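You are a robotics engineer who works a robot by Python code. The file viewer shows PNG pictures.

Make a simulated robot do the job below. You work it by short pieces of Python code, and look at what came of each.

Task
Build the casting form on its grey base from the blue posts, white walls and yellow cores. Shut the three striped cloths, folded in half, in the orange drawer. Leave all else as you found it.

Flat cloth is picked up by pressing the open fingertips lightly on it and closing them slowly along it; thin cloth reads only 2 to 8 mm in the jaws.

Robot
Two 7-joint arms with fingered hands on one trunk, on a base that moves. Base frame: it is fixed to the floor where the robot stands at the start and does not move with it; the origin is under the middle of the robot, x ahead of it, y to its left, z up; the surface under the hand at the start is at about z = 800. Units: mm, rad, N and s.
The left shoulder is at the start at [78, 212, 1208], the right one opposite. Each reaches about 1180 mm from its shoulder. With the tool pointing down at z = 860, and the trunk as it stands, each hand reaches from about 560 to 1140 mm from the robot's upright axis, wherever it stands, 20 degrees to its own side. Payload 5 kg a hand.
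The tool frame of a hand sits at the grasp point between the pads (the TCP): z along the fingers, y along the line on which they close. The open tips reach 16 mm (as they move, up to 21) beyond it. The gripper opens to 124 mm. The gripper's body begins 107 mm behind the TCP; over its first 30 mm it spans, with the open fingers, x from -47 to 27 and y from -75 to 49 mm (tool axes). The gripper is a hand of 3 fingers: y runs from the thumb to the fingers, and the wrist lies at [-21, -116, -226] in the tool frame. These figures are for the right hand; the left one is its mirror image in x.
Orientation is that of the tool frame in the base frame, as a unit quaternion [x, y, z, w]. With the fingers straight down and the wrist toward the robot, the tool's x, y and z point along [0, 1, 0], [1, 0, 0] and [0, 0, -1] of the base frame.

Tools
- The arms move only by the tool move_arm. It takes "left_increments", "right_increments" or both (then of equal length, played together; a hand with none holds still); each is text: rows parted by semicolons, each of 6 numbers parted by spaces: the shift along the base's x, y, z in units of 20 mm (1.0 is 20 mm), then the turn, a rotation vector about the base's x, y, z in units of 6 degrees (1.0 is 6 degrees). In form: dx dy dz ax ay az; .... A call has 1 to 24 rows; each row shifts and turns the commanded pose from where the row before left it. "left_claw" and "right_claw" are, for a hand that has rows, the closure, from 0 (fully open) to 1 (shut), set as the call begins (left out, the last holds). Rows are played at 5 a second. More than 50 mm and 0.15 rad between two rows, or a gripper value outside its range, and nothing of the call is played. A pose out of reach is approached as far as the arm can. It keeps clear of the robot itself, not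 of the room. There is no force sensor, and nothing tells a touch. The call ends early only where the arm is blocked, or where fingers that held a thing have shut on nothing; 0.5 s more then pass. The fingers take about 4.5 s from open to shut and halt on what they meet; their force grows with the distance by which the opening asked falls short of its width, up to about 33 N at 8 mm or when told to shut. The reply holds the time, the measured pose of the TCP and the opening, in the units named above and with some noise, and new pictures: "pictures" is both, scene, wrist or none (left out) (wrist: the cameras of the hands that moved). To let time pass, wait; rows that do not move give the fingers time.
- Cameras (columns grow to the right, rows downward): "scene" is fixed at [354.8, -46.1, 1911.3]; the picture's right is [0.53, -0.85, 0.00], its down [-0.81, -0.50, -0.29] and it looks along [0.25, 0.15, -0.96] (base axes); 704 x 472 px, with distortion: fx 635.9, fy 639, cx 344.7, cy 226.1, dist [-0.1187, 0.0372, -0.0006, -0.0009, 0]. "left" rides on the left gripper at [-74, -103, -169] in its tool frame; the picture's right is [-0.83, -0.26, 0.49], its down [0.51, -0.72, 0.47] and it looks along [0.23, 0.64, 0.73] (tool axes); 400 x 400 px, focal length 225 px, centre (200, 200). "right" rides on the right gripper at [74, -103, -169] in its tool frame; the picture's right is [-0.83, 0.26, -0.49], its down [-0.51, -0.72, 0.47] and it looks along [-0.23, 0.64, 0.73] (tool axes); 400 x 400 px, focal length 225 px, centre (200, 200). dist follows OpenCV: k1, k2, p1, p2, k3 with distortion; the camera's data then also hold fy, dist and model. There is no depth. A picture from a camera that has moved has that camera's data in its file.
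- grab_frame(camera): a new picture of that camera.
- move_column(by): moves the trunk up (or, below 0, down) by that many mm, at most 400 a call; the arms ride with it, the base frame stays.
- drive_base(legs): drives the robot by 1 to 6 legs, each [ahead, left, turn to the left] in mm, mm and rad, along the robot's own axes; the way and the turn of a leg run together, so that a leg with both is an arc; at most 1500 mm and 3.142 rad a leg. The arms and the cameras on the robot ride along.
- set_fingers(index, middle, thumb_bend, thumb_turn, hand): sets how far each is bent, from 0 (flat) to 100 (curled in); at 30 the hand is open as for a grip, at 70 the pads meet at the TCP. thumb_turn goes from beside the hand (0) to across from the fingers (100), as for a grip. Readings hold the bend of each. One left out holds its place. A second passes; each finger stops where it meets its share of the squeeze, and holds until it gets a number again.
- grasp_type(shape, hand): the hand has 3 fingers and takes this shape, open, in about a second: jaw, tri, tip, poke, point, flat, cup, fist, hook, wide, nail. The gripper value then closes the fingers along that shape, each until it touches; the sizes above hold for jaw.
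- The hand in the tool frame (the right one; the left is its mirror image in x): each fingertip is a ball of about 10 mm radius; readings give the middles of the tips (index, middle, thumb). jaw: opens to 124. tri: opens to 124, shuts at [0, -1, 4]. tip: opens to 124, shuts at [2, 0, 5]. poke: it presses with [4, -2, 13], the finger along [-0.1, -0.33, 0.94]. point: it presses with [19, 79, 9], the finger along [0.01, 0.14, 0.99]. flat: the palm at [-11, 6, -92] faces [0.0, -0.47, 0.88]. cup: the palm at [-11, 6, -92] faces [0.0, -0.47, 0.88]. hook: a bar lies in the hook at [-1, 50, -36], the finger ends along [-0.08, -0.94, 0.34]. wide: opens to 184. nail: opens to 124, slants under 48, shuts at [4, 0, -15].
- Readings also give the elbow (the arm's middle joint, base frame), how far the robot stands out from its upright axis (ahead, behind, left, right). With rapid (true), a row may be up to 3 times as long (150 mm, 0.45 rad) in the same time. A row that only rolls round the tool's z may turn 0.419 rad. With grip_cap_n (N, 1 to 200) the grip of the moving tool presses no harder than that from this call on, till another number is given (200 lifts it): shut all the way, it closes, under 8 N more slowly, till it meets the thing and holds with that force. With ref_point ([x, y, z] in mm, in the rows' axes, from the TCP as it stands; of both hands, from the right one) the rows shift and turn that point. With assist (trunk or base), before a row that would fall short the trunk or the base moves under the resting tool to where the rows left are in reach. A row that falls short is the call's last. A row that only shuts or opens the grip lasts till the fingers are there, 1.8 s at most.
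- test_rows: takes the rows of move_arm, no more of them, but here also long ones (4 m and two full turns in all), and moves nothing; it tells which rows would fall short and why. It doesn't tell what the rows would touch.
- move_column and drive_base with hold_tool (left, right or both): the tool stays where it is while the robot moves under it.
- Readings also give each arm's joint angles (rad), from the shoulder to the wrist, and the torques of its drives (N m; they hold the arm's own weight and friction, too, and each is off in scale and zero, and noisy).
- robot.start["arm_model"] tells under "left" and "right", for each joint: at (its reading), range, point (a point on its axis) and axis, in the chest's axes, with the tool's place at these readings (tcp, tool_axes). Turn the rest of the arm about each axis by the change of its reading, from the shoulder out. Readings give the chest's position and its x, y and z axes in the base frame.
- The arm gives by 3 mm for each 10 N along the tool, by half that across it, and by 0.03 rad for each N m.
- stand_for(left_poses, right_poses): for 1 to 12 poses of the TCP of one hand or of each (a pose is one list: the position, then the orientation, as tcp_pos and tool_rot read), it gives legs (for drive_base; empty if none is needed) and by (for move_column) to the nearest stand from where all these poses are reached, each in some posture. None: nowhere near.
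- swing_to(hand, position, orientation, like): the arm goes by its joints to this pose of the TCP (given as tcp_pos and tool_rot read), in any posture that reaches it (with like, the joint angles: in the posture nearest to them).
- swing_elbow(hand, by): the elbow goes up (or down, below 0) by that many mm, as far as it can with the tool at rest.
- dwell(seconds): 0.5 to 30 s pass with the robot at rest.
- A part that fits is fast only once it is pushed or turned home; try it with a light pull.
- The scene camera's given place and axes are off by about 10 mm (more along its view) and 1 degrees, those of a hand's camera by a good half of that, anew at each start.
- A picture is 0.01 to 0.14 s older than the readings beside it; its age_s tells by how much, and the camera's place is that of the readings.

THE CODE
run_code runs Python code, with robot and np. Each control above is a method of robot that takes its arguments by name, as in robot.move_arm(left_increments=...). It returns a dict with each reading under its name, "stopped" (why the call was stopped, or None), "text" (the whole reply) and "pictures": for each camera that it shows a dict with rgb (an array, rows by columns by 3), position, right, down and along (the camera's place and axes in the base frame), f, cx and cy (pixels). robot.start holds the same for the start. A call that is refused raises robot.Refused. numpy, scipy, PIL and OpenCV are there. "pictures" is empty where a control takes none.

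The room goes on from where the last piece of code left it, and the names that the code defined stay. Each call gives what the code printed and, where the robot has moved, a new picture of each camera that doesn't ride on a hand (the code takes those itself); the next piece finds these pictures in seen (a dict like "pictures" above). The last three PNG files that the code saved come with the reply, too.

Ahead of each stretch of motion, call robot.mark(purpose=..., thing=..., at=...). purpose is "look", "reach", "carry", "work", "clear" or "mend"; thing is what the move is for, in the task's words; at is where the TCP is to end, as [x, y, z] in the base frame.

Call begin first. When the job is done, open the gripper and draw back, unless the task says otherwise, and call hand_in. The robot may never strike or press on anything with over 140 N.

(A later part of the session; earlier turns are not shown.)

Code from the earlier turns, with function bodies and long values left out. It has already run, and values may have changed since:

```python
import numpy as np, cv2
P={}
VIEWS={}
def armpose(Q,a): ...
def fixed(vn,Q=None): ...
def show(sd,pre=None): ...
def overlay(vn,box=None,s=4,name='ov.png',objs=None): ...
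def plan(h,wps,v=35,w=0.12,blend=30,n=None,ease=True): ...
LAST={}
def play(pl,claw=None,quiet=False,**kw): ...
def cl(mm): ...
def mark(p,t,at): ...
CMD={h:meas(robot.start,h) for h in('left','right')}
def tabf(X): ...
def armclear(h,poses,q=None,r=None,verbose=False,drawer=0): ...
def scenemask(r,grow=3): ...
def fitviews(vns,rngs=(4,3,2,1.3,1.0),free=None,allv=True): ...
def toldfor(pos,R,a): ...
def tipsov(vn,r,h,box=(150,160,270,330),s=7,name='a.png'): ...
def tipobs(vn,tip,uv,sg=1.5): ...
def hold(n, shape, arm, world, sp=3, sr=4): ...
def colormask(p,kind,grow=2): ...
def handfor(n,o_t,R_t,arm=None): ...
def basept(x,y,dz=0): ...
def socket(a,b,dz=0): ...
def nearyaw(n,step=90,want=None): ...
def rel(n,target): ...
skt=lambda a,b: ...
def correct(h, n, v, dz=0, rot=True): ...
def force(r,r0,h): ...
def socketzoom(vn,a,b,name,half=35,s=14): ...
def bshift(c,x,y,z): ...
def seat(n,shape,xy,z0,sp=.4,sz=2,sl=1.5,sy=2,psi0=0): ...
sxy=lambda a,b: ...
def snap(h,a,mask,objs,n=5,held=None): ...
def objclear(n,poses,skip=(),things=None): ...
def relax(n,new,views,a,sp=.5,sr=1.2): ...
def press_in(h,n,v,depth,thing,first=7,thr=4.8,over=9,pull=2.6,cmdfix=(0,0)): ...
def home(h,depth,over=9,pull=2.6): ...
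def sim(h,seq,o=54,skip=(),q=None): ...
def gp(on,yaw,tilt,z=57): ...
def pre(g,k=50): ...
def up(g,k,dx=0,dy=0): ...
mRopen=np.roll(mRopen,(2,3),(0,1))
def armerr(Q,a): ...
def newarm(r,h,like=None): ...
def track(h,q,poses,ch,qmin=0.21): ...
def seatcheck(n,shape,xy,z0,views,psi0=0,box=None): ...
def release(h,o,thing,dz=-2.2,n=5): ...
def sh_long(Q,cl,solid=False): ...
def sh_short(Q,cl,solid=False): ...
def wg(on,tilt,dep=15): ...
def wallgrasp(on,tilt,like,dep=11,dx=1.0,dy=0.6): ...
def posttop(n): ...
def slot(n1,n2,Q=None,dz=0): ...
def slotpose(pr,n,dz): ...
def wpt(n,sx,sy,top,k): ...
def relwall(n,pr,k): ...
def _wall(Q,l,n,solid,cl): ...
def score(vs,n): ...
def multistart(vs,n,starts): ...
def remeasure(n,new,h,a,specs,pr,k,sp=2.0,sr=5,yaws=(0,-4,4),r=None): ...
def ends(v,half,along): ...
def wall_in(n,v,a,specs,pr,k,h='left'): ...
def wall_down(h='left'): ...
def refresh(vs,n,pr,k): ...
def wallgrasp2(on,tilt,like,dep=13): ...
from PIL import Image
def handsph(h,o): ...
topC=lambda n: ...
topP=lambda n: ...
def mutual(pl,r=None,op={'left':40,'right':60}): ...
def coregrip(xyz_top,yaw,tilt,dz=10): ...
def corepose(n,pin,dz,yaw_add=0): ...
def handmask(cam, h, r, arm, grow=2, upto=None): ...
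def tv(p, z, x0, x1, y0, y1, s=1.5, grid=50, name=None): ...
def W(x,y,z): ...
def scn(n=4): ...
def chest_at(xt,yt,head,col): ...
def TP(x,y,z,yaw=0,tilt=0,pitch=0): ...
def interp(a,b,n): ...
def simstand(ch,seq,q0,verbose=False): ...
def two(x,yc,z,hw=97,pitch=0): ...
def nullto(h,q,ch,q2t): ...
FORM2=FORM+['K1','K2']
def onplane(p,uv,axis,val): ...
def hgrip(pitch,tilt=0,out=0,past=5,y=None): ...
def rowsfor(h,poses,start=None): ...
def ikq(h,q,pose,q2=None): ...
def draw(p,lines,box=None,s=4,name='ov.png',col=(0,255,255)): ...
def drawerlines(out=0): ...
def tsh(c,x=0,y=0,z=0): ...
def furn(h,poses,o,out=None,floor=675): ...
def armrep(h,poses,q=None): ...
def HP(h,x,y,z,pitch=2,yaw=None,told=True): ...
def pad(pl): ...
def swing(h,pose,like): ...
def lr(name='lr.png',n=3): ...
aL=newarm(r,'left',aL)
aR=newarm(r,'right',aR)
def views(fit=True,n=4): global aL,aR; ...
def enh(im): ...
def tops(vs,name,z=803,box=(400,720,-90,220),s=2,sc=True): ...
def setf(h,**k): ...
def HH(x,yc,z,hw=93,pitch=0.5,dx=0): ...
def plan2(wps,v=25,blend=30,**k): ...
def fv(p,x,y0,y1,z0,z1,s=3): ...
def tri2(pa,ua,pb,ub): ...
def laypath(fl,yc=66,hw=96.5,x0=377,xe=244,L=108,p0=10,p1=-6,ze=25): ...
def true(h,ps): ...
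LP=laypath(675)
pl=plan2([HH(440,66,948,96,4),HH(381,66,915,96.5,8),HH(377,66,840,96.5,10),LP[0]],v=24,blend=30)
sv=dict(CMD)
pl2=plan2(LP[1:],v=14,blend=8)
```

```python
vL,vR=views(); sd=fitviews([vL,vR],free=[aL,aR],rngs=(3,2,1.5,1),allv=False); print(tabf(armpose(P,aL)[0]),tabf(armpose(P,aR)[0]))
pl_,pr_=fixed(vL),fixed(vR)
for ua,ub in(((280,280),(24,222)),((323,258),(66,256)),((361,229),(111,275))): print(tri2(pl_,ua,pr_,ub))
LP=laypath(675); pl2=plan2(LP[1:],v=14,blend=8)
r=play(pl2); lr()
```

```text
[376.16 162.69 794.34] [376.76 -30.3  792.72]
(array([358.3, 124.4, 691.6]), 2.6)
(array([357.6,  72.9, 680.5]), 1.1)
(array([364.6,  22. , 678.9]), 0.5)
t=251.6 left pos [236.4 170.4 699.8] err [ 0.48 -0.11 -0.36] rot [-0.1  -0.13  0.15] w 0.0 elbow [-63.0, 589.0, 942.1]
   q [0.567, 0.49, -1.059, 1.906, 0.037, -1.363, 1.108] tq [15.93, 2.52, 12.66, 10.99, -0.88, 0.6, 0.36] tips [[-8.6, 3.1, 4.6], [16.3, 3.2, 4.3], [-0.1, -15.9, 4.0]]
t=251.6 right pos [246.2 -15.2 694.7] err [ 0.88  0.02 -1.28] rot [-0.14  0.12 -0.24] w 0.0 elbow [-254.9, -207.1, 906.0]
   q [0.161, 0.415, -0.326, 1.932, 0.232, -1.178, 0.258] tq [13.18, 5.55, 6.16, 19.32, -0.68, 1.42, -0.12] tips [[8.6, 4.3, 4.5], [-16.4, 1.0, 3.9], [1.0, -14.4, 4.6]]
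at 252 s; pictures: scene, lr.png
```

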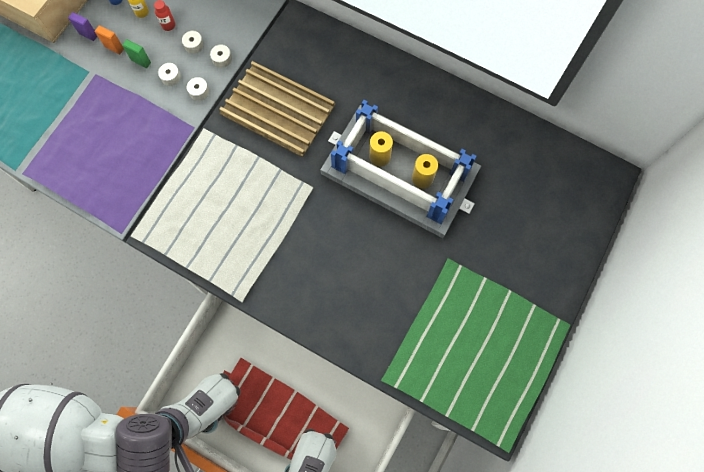

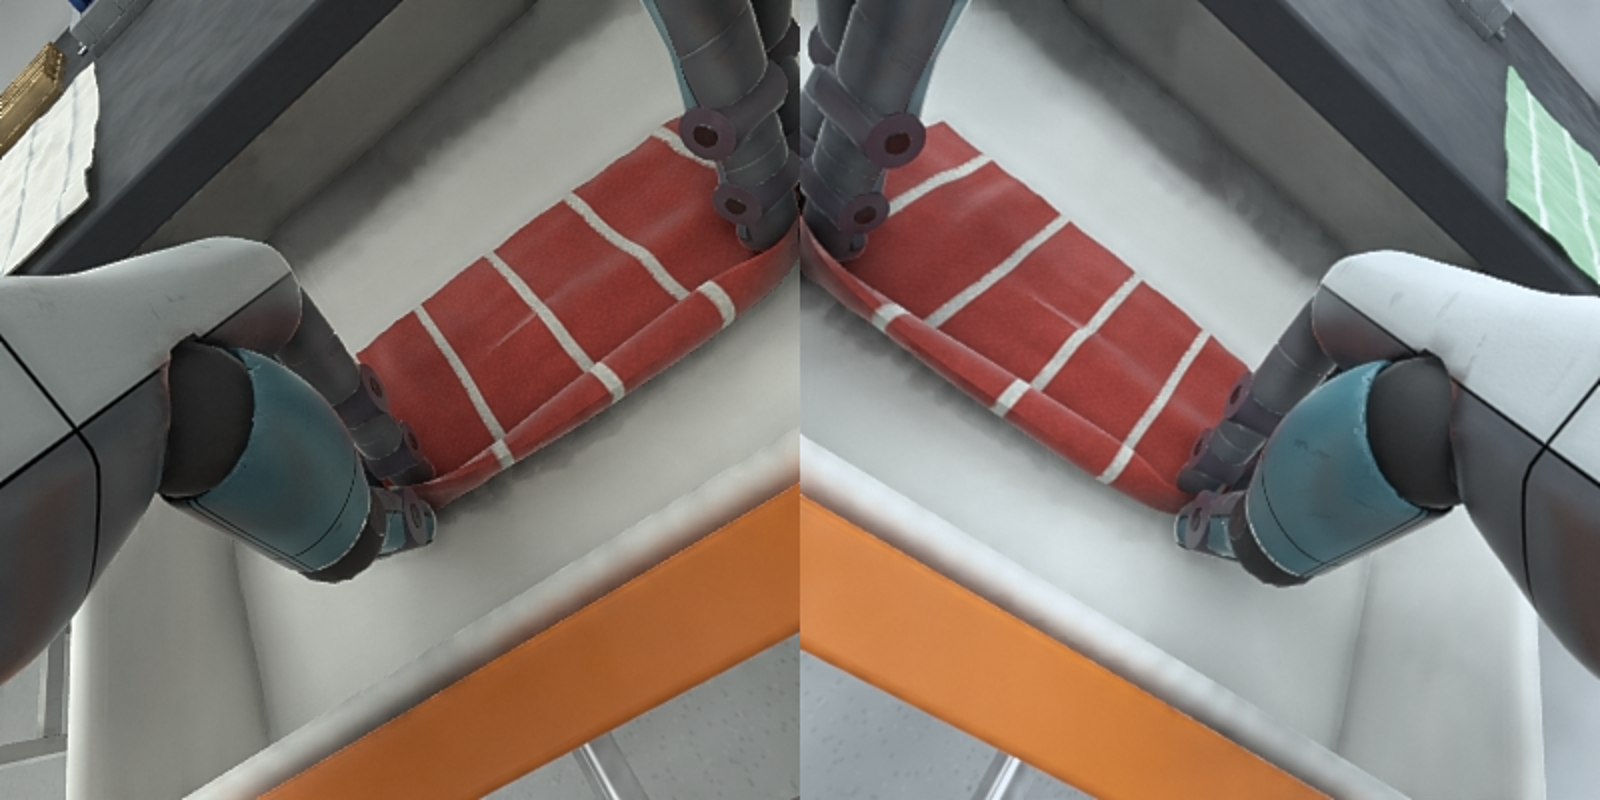

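```python
mark('clear','red striped cloth',HP('right',300,-30,850)[0])
c={h:CMD[h] for h in CMD}
r=play({h:[c[h]]*5 for h in c},{'left':cl(26),'right':cl(26)},quiet=True); print(r['left_grip_width'],r['right_grip_width'])
v1=views(); tops(v1,'a.png',680,(170,420,-100,230),2.0,sc=False)
r=play({h:[tsh(c[h],0,0,z_) if z_<40 else tsh(c[h],4,0,z_) for z_ in(6,18,34,48,55)] for h in c})
v1=views(); tops(v1,'b.png',680,(170,420,-100,230),1.9); lr()
```

```text
25.7 26.4
t=255.0 left pos [240.  170.9 754.4] err [ 0.09  0.19 -0.76] rot [-0.1  -0.13  0.15] w 25.7 elbow [-47.0, 594.0, 949.9]
   q [0.607, 0.501, -1.035, 2.004, 0.089, -1.47, 1.089] tq [17.1, 2.51, 13.2, 10.92, -1.0, 0.59, 0.4] tips [[-8.3, 23.3, 4.5], [15.4, 22.2, 4.8], [1.0, -23.9, 2.1]]
t=255.0 right pos [249.8 -15.4 749.5] err [ 0.49 -0.38 -1.48] rot [-0.23  0.19 -0.17] w 26.4 elbow [-241.0, -215.1, 908.8]
   q [0.194, 0.431, -0.307, 2.032, 0.262, -1.299, 0.271] tq [14.18, 5.48, 7.2, 20.47, -0.47, 1.47, -0.13] tips [[7.3, 22.7, 4.7], [-16.0, 22.5, 4.7], [-0.3, -23.0, 2.6]]
at 255 s; pictures: scene, a.png, b.png, lr.png
```

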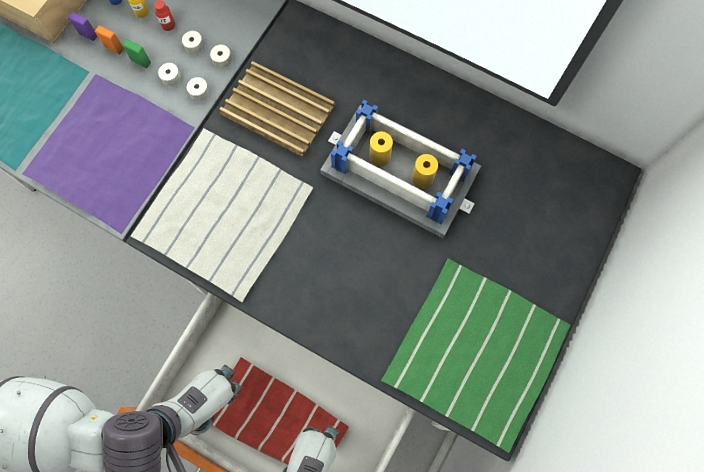

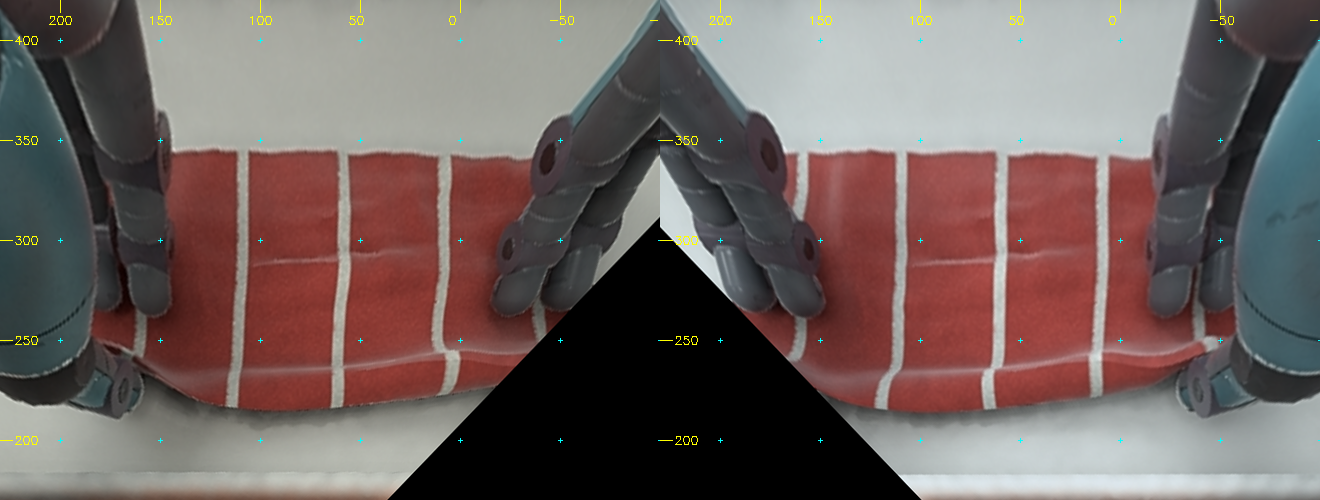

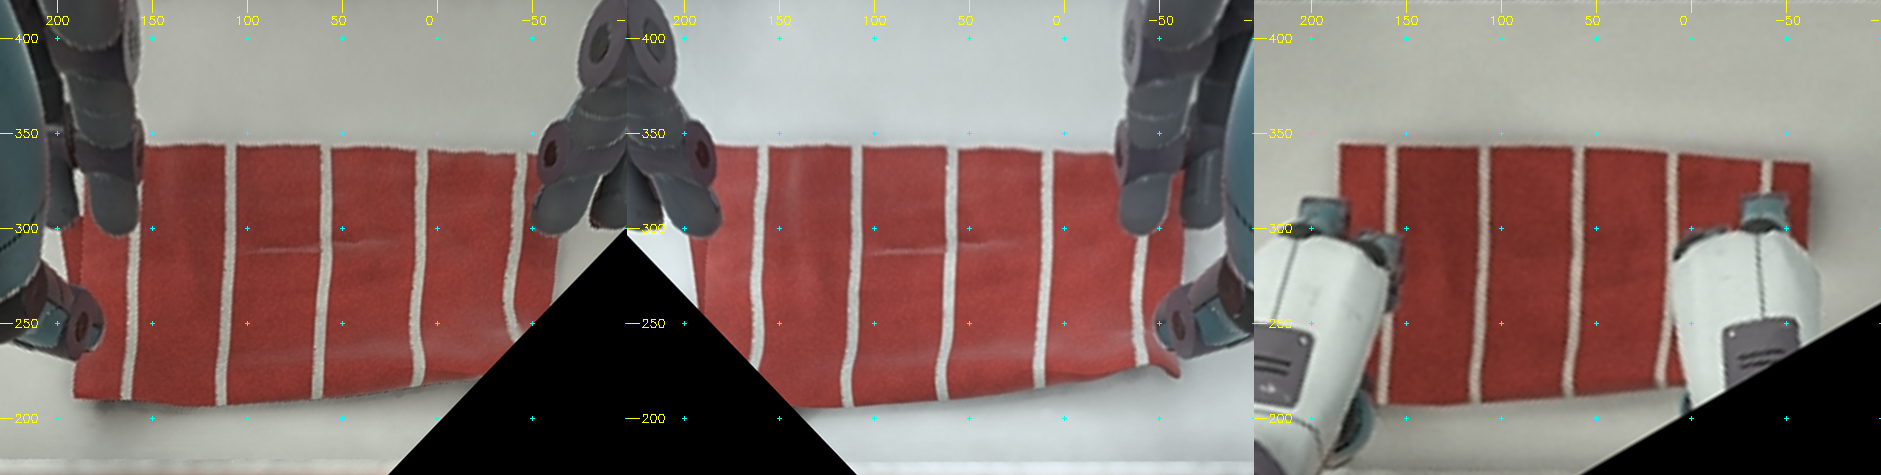

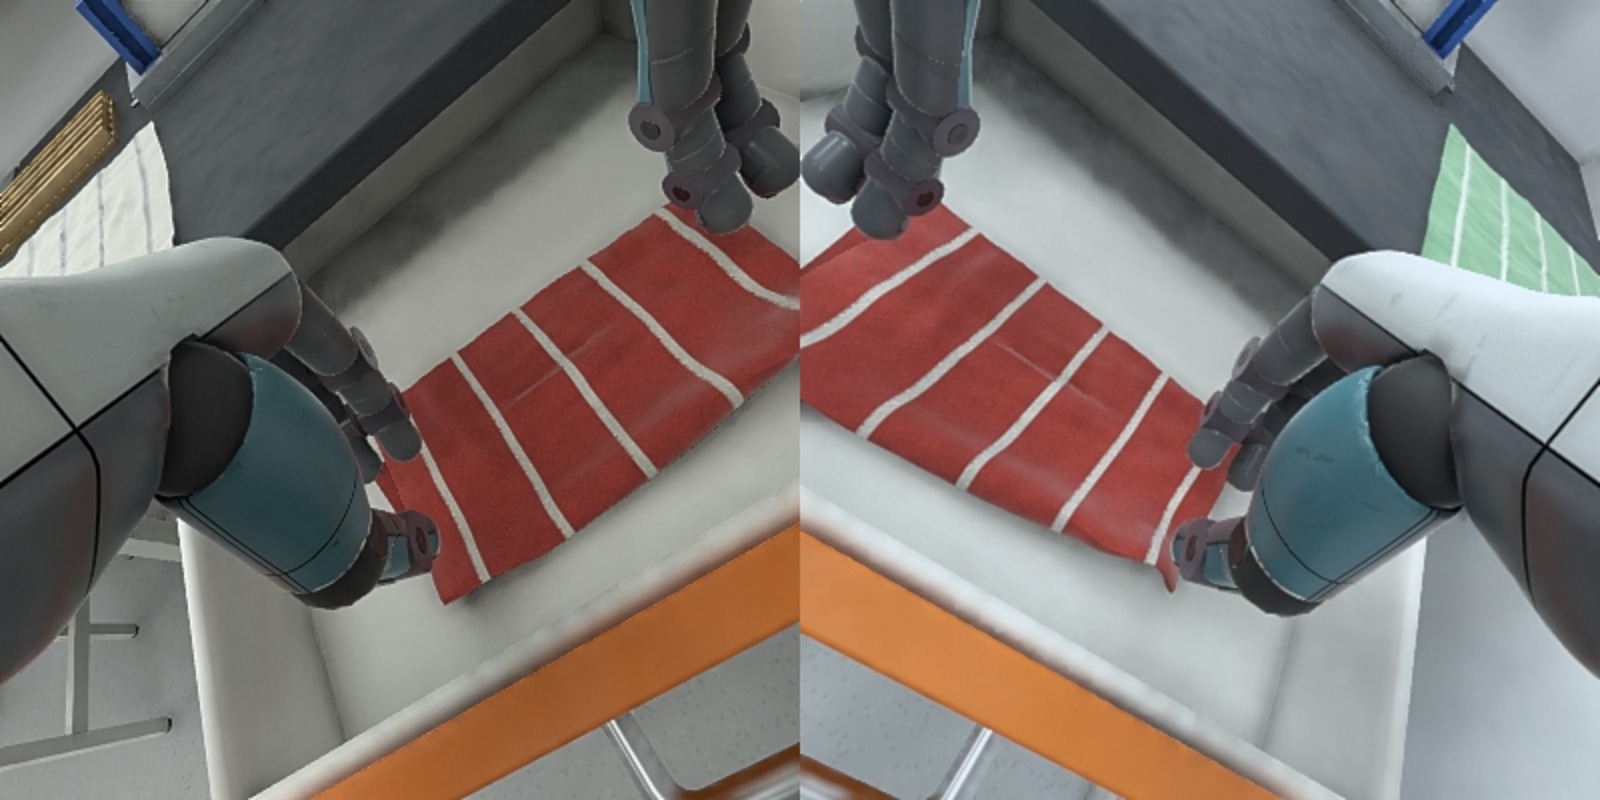

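```python
pL=plan('left',[HP('left',262,160,835,0),HP('left',420,90,885,0),HP('left',535,-70,865,0),HP('left',557,-103,826,0)],v=36,blend=50)
print(len(pL),furn('left',true('left',pL),90)); print([furn('left',true('left',[p_]),o_) for p_,o_ in zip(pL[:6],(30,36,42,48,54,60))]); q=armrep('left',pL); print(mutual({'left':pL},op={'left':90,'right':26}))
sv=dict(CMD); CMD['left']=pL[-1]
pL2=plan('left',[HP('left',557,47,815,0)],v=14)
pR2=plan('right',[HP('right',265,-32,835,0),HP('right',420,-85,885,1),HP('right',535,-135,865,1),HP('right',557,-143,826,1)],v=30,blend=50)
CMD.update(sv)
print(len(pL2),len(pR2)); armrep('left',pL2,q); armrep('right',pR2)
print(mutual({'left':pL+pL2+[pL2[-1]]*8,'right':[CMD['right']]*(len(pL)+4)+pR2},op={'left':90,'right':90})[len(pL):])
print(robot.test_rows(left_increments=rowsfor('left',pL))['text'][:300])
```

```text
16 {'top': 10, 'front': 16, 'sideR': 59}
[{'front': 40}, {'front': 55}, {}, {}, {'top': 59}, {'top': 52}]
left wall 193 drawer 133 table 188 qlim 31 maxstep 0.31 ik 0 q [ 1.41 -0.09 -1.57  0.88  0.6  -1.04  1.23] elbow [ 218.  292. 1162.]
[20, 32, 47, 60, 59, 67, 82, 95, 100, 102, 112, 127, 142, 144, 137, 133]
13 16
left wall 199 drawer 289 table 177 qlim 33 maxstep 0.04 ik 0 q [ 1.39  0.24 -1.57  1.23  0.57 -1.06  1.26] elbow [ 229.  448. 1153.]
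right wall 27 drawer 138 table 166 qlim 38 maxstep 0.1 ik 0 q [ 0.79  0.36 -0.29  1.33  0.48 -1.12 -0.02] elbow [   2. -196.  982.]
[135, 139, 143, 149, 149, 139, 117, 96, 76, 52, 27, 12, 14, 24, 38, 51, 35, 24, 19, 19, 19]
every row is in reach
left fingertips at the last pose, as now bent (base frame): [[584.0, -88.0, 821.0], [586.0, -64.0, 821.0], [538.0, -77.0, 822.0]]
at 255 s; pictures: scene
```

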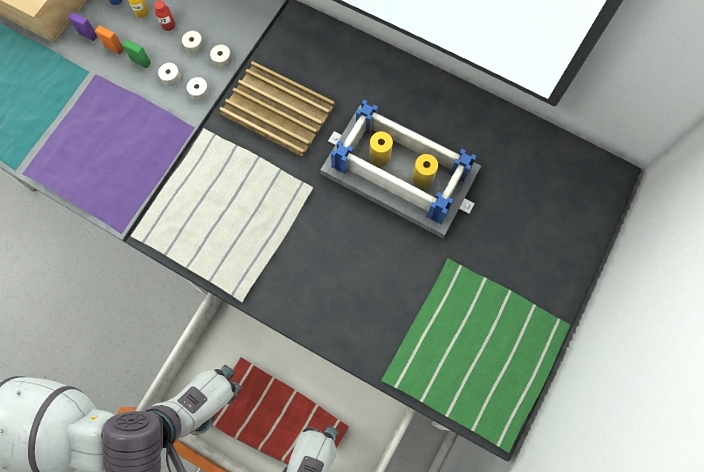

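```python
mark('reach','green striped cloth',HP('left',557,-103,815,0)[0])
r=play({'left':pL},{'left':cl(90)},grip_cap_n=30)
aL=newarm(r,'left',aL); vL=snap('left',aL,VIEWS['L3']['mask'],FORM2); sd=fitviews([vL],free=[aL],rngs=(4,3,2,1.5,1),allv=False); show(sd,[aL]); print(tabf(armpose(P,aL)[0]),armerr(P,aL)[0])
overlay(vL,None,2,'ov.png')
tops([vL],'a.png',803,(400,720,-340,-30),2,sc=True)
aR=newarm(r,'right',aR); vR=snap('right',aR,mRopen,[]); T=[tv(p_,680,170,420,-100,230,2.5,50) for p_ in(fixed(vR),scn(4))]; Image.fromarray(np.hstack(T)).save('b.png')
```

```text
t=258.7 left pos [561.9 -78.9 826.1] err [ 0.13  0.14 -0.06] rot [ 0.07  0.19 -0.1 ] w 87.8 elbow [171.9, 291.9, 1107.8]
   q [1.248, -0.117, -1.227, 0.874, 0.333, -1.121, 1.052] tq [33.82, -7.45, 14.39, 8.02, -1.06, 0.72, 0.47] tips [[-9.4, 54.1, 4.8], [15.6, 53.7, 5.7], [-0.3, -56.4, 3.0]]
aL254.a -0.08(0.24); aL254.b 0.08(0.20); aL254.c 0.33(0.19); aL254.x -0.96(1.42); aL254.y 2.06(1.08); aL254.z -0.79(0.99)
[ 557.45 -102.92  824.25] [-0.01  3.92 -1.85]
at 259 s; pictures: scene, ov.png, a.png, b.png
```

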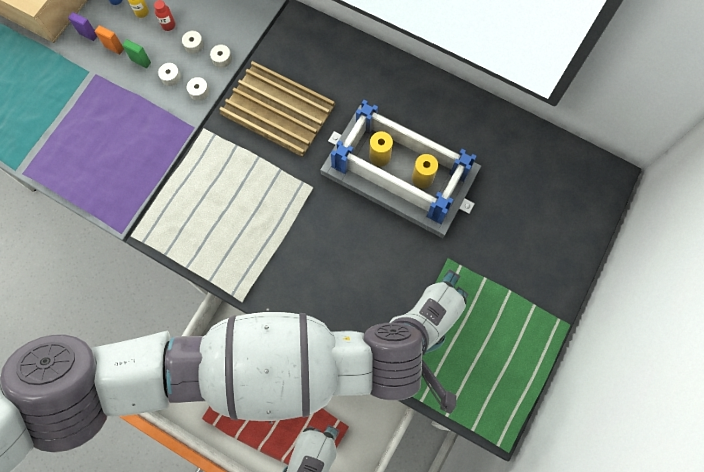

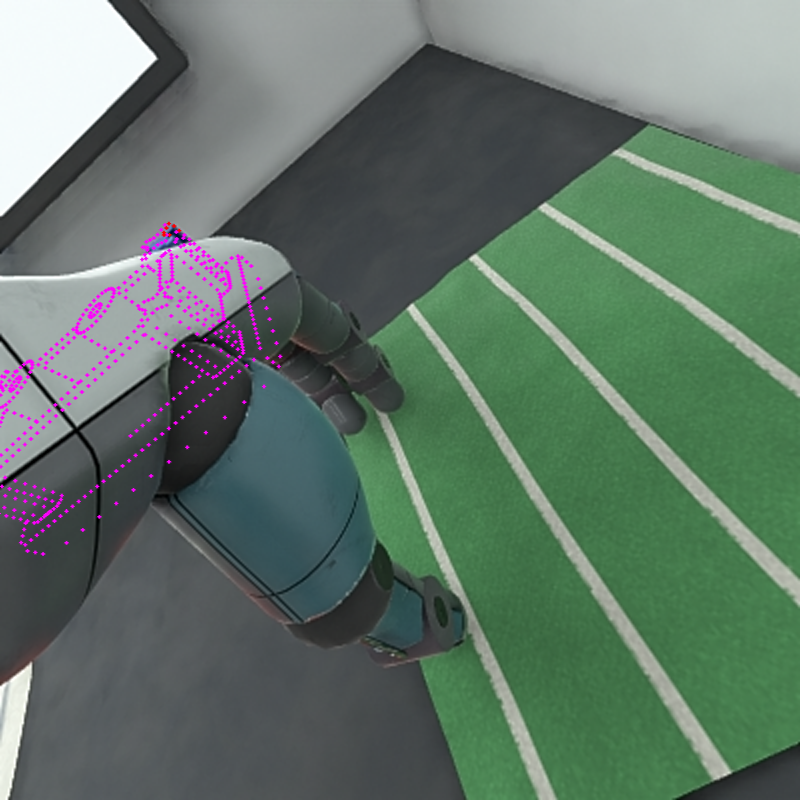

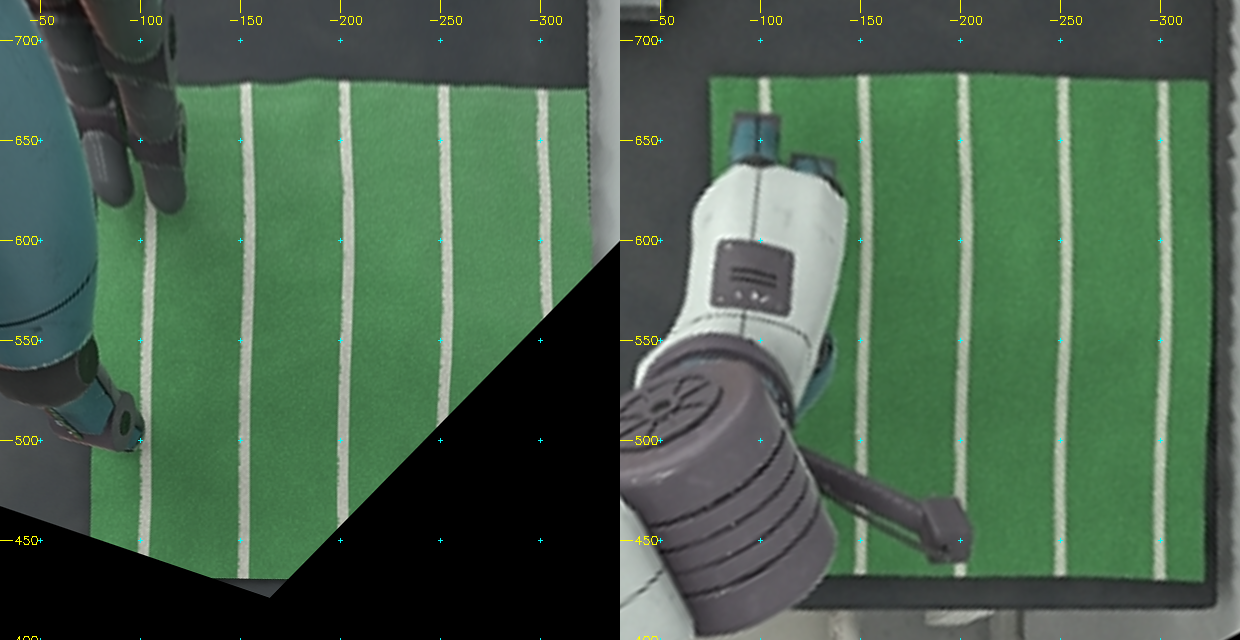

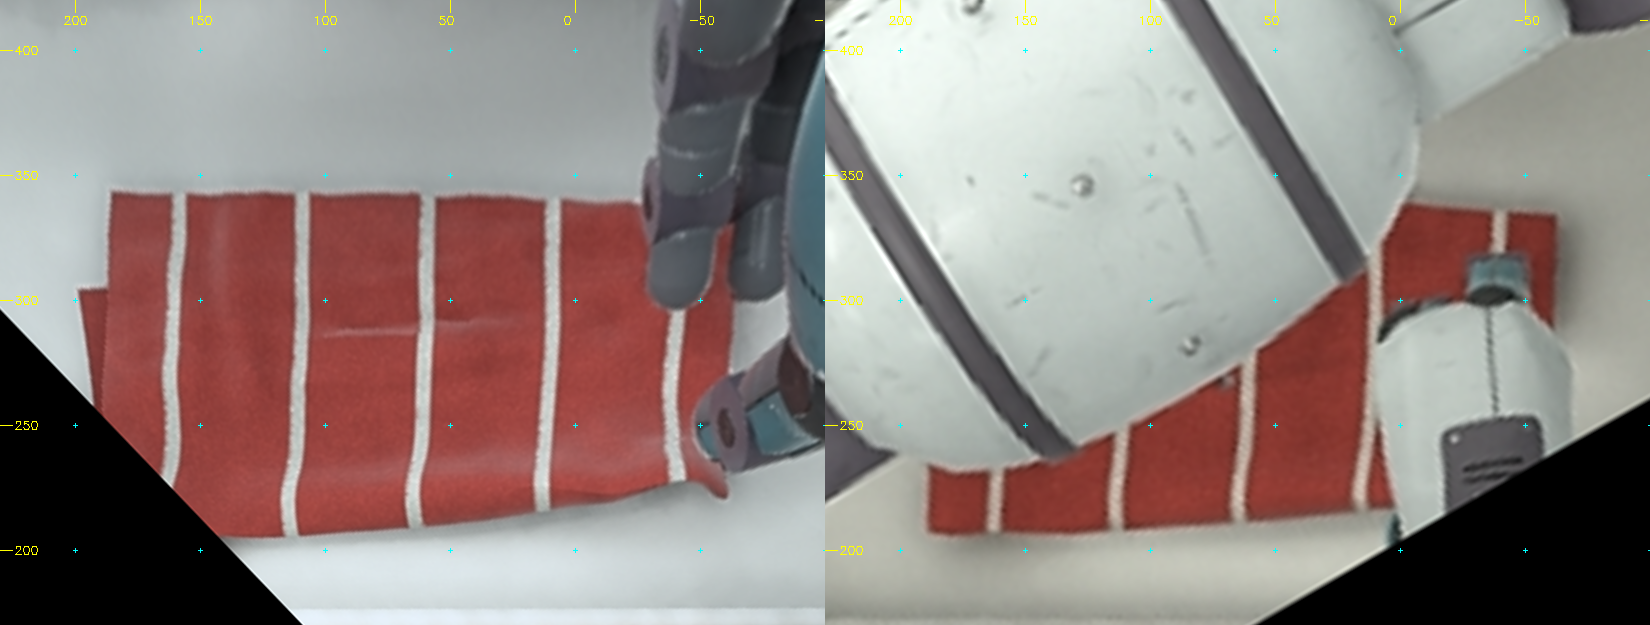

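```python
r0=LAST['r']
gL=HP('left',556.5,-103,822,0.2); gL=(np.r_[gL[0][:2],813.5],gL[1])
mark('work','green striped cloth',tsh(gL,0,190)[0])
r=play({'left':[up(gL,k) for k in(7,3,0.8,0)]}); print(force(r,r0,'left'))
```

```text
t=259.7 left pos [561.3 -78.7 815.7] err [0.35 0.33 2.2 ] rot [ 0.18 -0.19  0.24] w 87.5 elbow [184.0, 297.1, 1124.0]
   q [1.302, -0.103, -1.372, 0.862, 0.431, -1.077, 1.133] tq [30.25, -5.99, 13.27, 5.27, -0.62, 0.4, 0.33] tips [[-9.4, 54.1, 4.8], [15.6, 53.3, 4.1], [-0.3, -56.4, 3.0]]
[ 3.52 -1.24 -6.86]
at 260 s; pictures: scene
```

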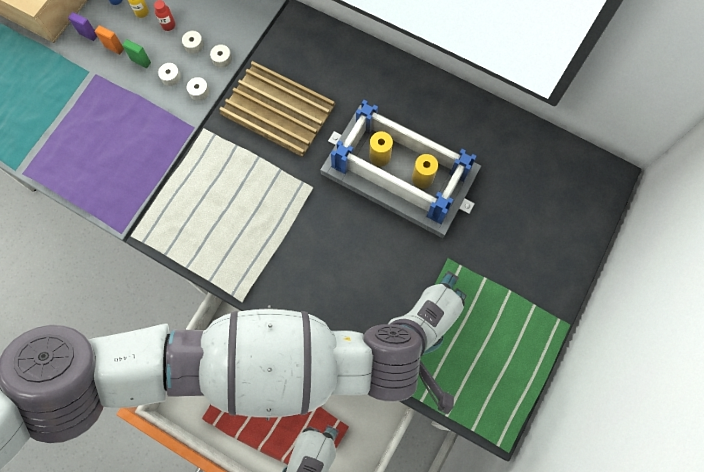

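```python
g1=HP('left',556.5,87,822,0.5); g1=(np.r_[g1[0][:2],813.3],g1[1])
pl=plan('left',[g1],v=15)
r=play({'left':pl}); print(force(r,r0,'left'))
aL=newarm(r,'left',aL); vL=snap('left',aL,VIEWS['L3']['mask'],FORM2); sd=fitviews([vL],free=[aL],rngs=(4,3,2,1.5,1),allv=False); print(tabf(armpose(P,aL)[0]),armerr(P,aL)[0])
tops([vL],'a.png',803,(400,720,-200,160),2,sc=True)
```

```text
t=263.1 left pos [552.4 109.8 815.3] err [ 0.93 -0.94  2.  ] rot [-0.2   0.37  0.32] w 89.8 elbow [179.0, 492.0, 1112.9]
   q [1.265, 0.307, -1.377, 1.295, 0.48, -1.101, 1.136] tq [29.55, 0.86, 16.91, 5.0, -0.74, 0.12, 0.31] tips [[-7.8, 53.8, 5.3], [14.9, 54.2, 4.2], [0.4, -56.3, 3.7]]
[-2.34  8.45 -0.7 ]
[558.71  87.11 813.33] [ 1.27  5.08 -1.97]
at 263 s; pictures: scene, a.png
```

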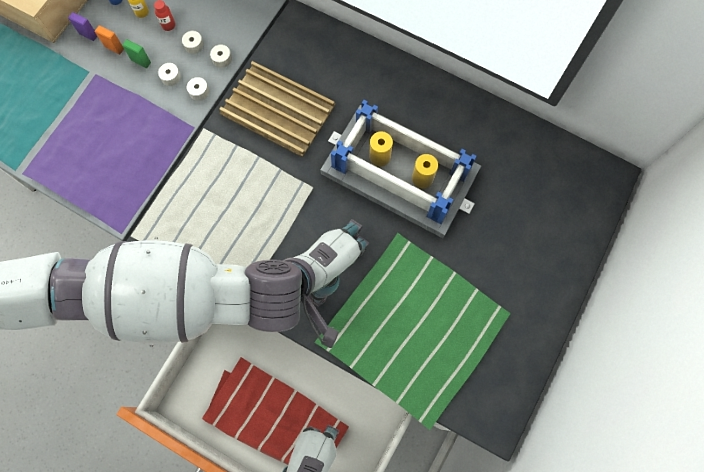

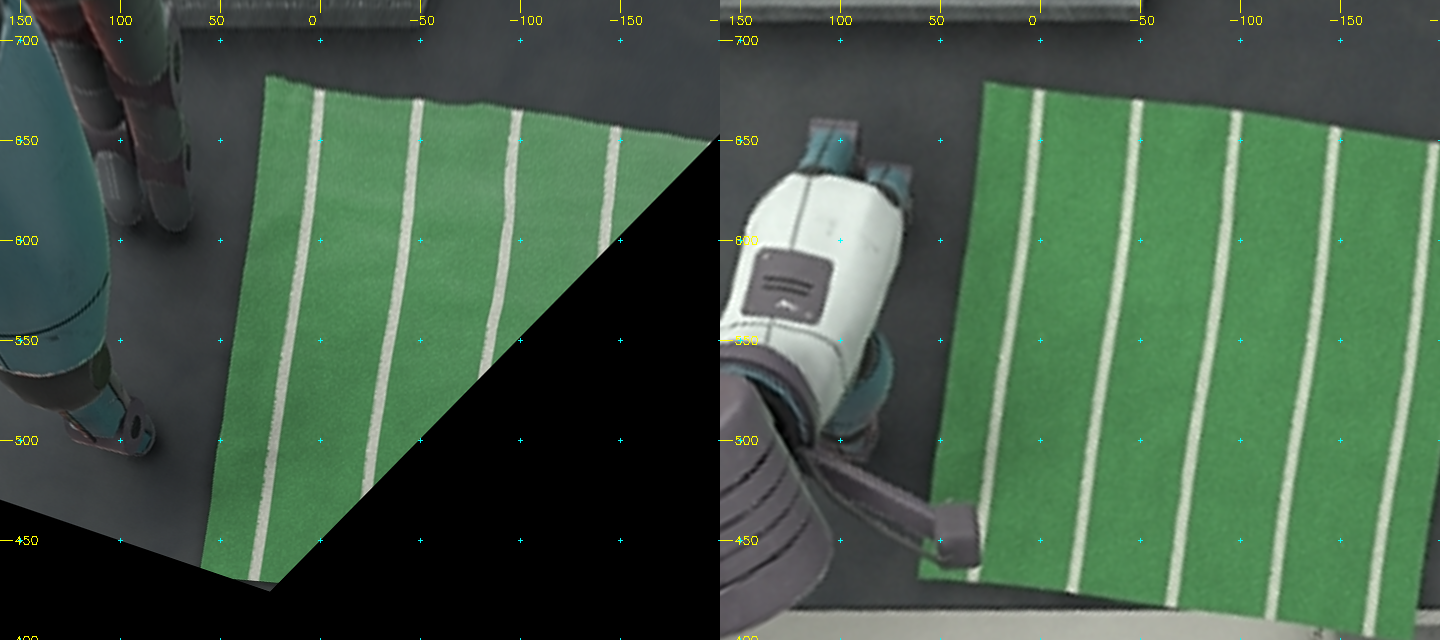

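```python
g=HP('right',312,158,712,-10,10)
pR=plan('right',[HP('right',290,90,738,-8,8),g],v=30,blend=30)
pL=[up(CMD['left'],k) for k in(4,9,12)]
print(furn('right',true('right',pR),26)); armrep('right',pR); print(mutual({'left':pL,'right':pR},op={'left':90,'right':26}))
mark('mend','red striped cloth',g[0]-[0,0,18])
r=play(pad({'left':pL,'right':pR}))
aR=newarm(r,'right',aR); vR=snap('right',aR,mRopen,[]); T=[tv(p_,680,170,420,-100,260,2.2,50) for p_ in(fixed(vR),scn(4))]; Image.fromarray(np.hstack(T)).save('b.png')
Image.fromarray(fixed(vR)['rgb'].astype(np.uint8)).resize((800,800)).save('r.png')
```

```text
{'top': 34, 'front': 36, 'floor': 18}
right wall 49 drawer 73 table 167 qlim 49 maxstep 0.06 ik 0 q [ 0.44  0.21 -0.63  1.75  0.11 -1.34  0.4 ] elbow [-134. -102.  892.]
[169, 163, 154, 141, 128, 108, 91, 79, 74]
t=266.1 left pos [551.8 110.9 823.7] err [ 0.33  0.16 -1.6 ] rot [-0.04  0.2   0.16] w 92.7 elbow [180.9, 497.0, 1117.9]
   q [1.279, 0.316, -1.386, 1.316, 0.487, -1.112, 1.141] tq [33.4, -0.82, 20.94, 6.02, -1.13, 0.66, 0.48] tips [[-7.8, 53.8, 5.3], [16.0, 55.2, 5.7], [0.4, -56.3, 3.7]]
t=266.1 right pos [304.6 176.1 706.7] err [ 0.77 -0.34 -1.28] rot [-0.19 -0.03 -0.06] w 26.4 elbow [-126.9, -109.9, 891.9]
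   q [0.443, 0.213, -0.634, 1.745, 0.11, -1.339, 0.407] tq [21.88, -2.88, 6.17, 20.19, -0.61, 1.43, -0.23] tips [[7.3, 22.7, 4.7], [-16.0, 22.5, 4.7], [-0.3, -23.0, 2.6]]
at 266 s; pictures: scene, b.png, r.png
```

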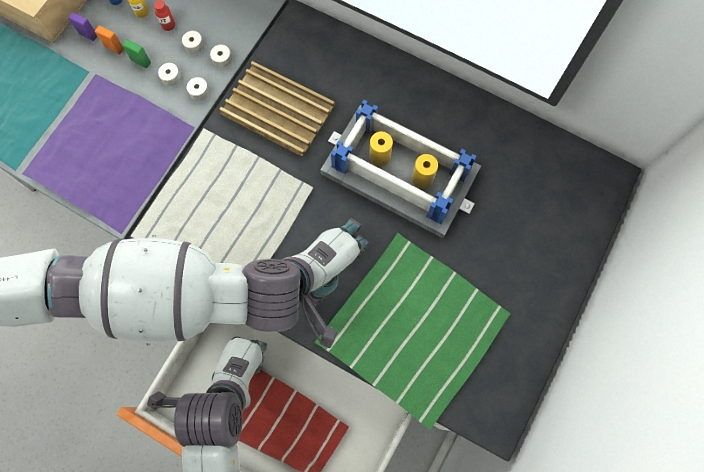

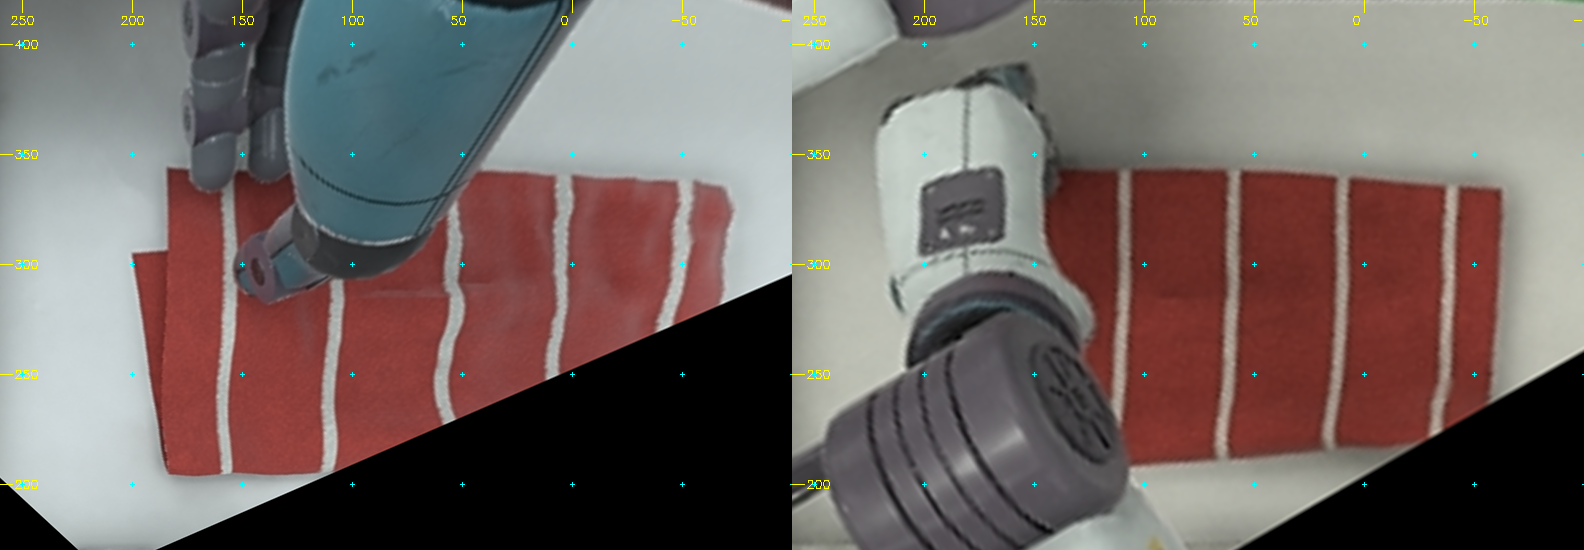

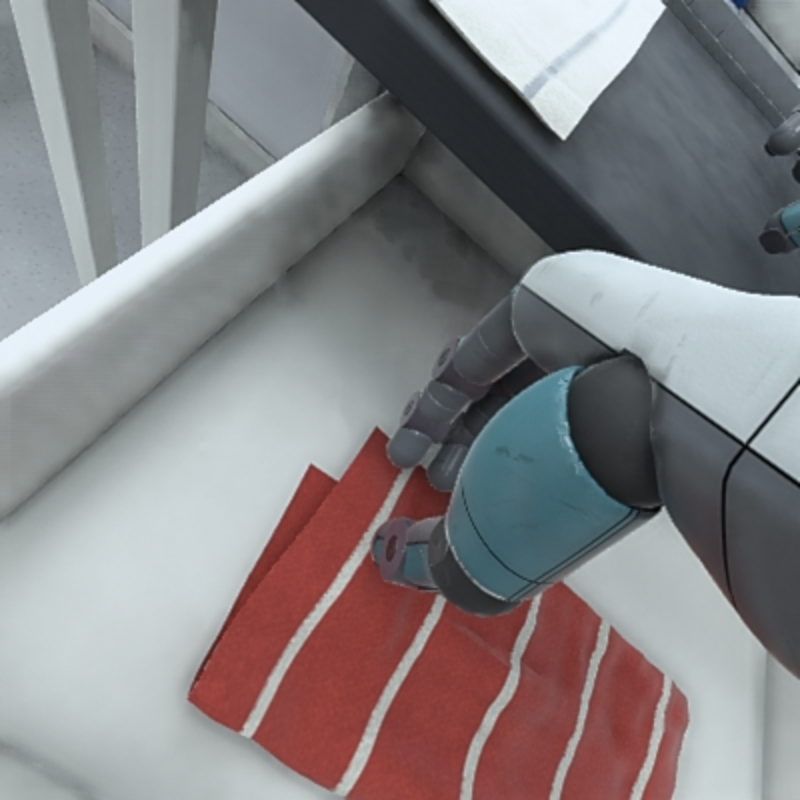

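```python
r0=LAST['r']; c=CMD['right']; print(armerr(P,aR)[0])
g=tsh(c,-2,0,0); g=(np.r_[g[0][:2],691.0],g[1])
r=play({'right':[up(g,k) for k in(9,4,1,0)]}); print(force(r,r0,'right'))
```

```text
[-0.1  -3.07  4.02]
t=267.2 right pos [303.8 176.6 693. ] err [1.97 0.26 2.  ] rot [ 0.09 -0.4  -0.08] w 27.4 elbow [-131.0, -109.9, 891.1]
   q [0.433, 0.213, -0.635, 1.723, 0.101, -1.3, 0.407] tq [15.66, -0.25, 4.12, 14.55, -0.53, -0.05, -0.4] tips [[8.9, 21.8, 4.3], [-16.0, 22.5, 4.7], [-0.3, -23.0, 2.6]]
[ -1.02  -0.43 -10.67]
at 267 s; pictures: scene
```

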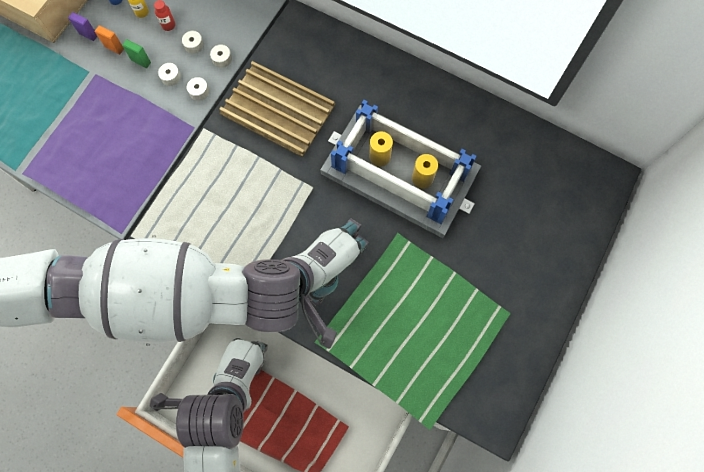

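```python
g=up(g,1.5)
r=play({'right':[tsh(g,-35*k,9*k) for k in(.08,.22,.4,.58,.76,.92,1)]}); print(force(r,r0,'right'))
aR=newarm(r,'right',aR); vR=snap('right',aR,mRopen,[]); T=[tv(p_,683,170,420,-100,260,2.2,50) for p_ in(fixed(vR),scn(4))]; Image.fromarray(np.hstack(T)).save('b.png')
Image.fromarray(fixed(vR)['rgb'].astype(np.uint8)).resize((800,800)).save('r.png')
```

```text
t=269.0 right pos [268.1 184.1 694. ] err [1.68 0.52 1.5 ] rot [ 0.02 -0.49 -0.14] w 26.7 elbow [-159.1, -112.9, 885.9]
   q [0.374, 0.223, -0.651, 1.798, 0.063, -1.321, 0.433] tq [14.14, -1.29, 3.71, 15.29, -0.46, -0.07, -0.38] tips [[8.9, 21.9, 4.8], [-16.0, 22.5, 4.7], [-0.3, -23.0, 2.6]]
[-4.11  0.22 -9.31]
at 269 s; pictures: scene, b.png, r.png
```

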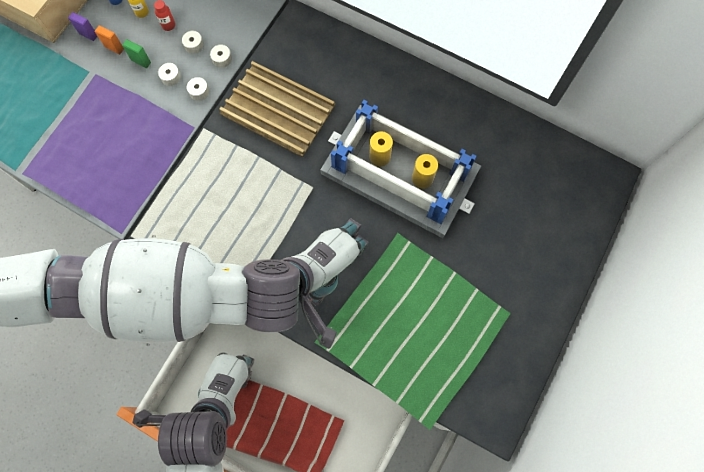

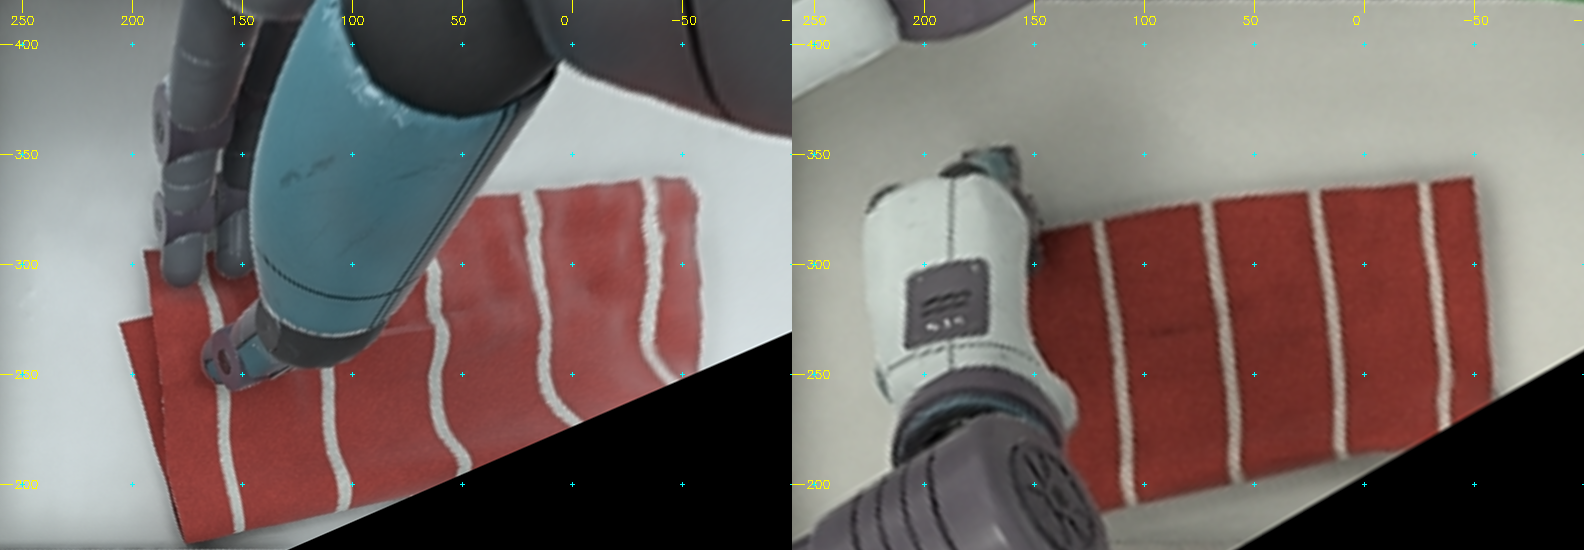

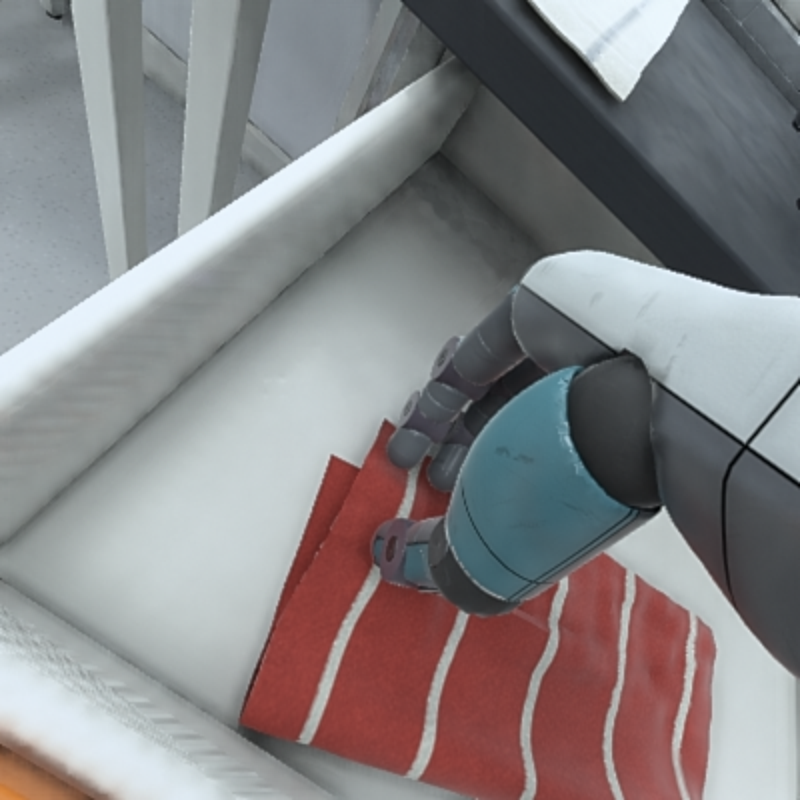

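```python
c=CMD['right']; g=HP('right',275.9,199.5,700,3,5)
pl=[up(c,5),up(c,9)]+interp(up(c,9),up(g,2),3)+[g]
print(furn('right',true('right',pl),26,floor=678)); armrep('right',pl); print(mutual({'right':pl},op={'left':90,'right':26}))
mark('mend','red striped cloth',g[0]-[0,0,8])
r=play({'right':pl})
aR=newarm(r,'right',aR); vR=snap('right',aR,mRopen,[])
def tipsw(h,r=None):
    r=r or LAST['r']; pos,R=armpose(P,{'left':aL,'right':aR}[h]); return tabf(pos+np.array(r[h+'_fingertips'])@R.T)
def tvtips(vn,h,z,box,s,name):
    im=tv(fixed(vn),z,*box,s,10)
    for t in tipsw(h): cv2.circle(im,(int((box[3]-t[1])*s),int((box[1]-t[0])*s)),4,(0,255,0),-1)
    Image.fromarray(im).save(name)
print(tipsw('right')); tvtips(vR,'right',681,(165,330,120,240),6,'b.png')
```

```text
{'front': 31, 'sideL': 49, 'floor': 5}
right wall 140 drawer 72 table 191 qlim 61 maxstep 0.09 ik 0 q [ 0.29  0.21 -0.71  1.84 -0.2  -1.14  0.62] elbow [-205.  -93.  878.]
[105, 103, 118, 132, 148, 149]
t=270.7 right pos [266.6 215.9 694.7] err [ 0.9  -0.18 -1.28] rot [ 0.08  0.27 -0.05] w 28.1 elbow [-190.0, -113.1, 881.1]
   q [0.311, 0.23, -0.737, 1.833, -0.183, -1.148, 0.654] tq [15.9, -2.55, 4.1, 20.49, -0.94, 1.75, -0.36] tips [[8.9, 21.9, 4.8], [-16.0, 22.5, 4.7], [0.8, -24.6, 2.9]]
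[[298.04 210.05 694.99]
 [300.78 185.29 695.07]
 [252.38 197.97 694.65]]
at 271 s; pictures: scene, b.png
```

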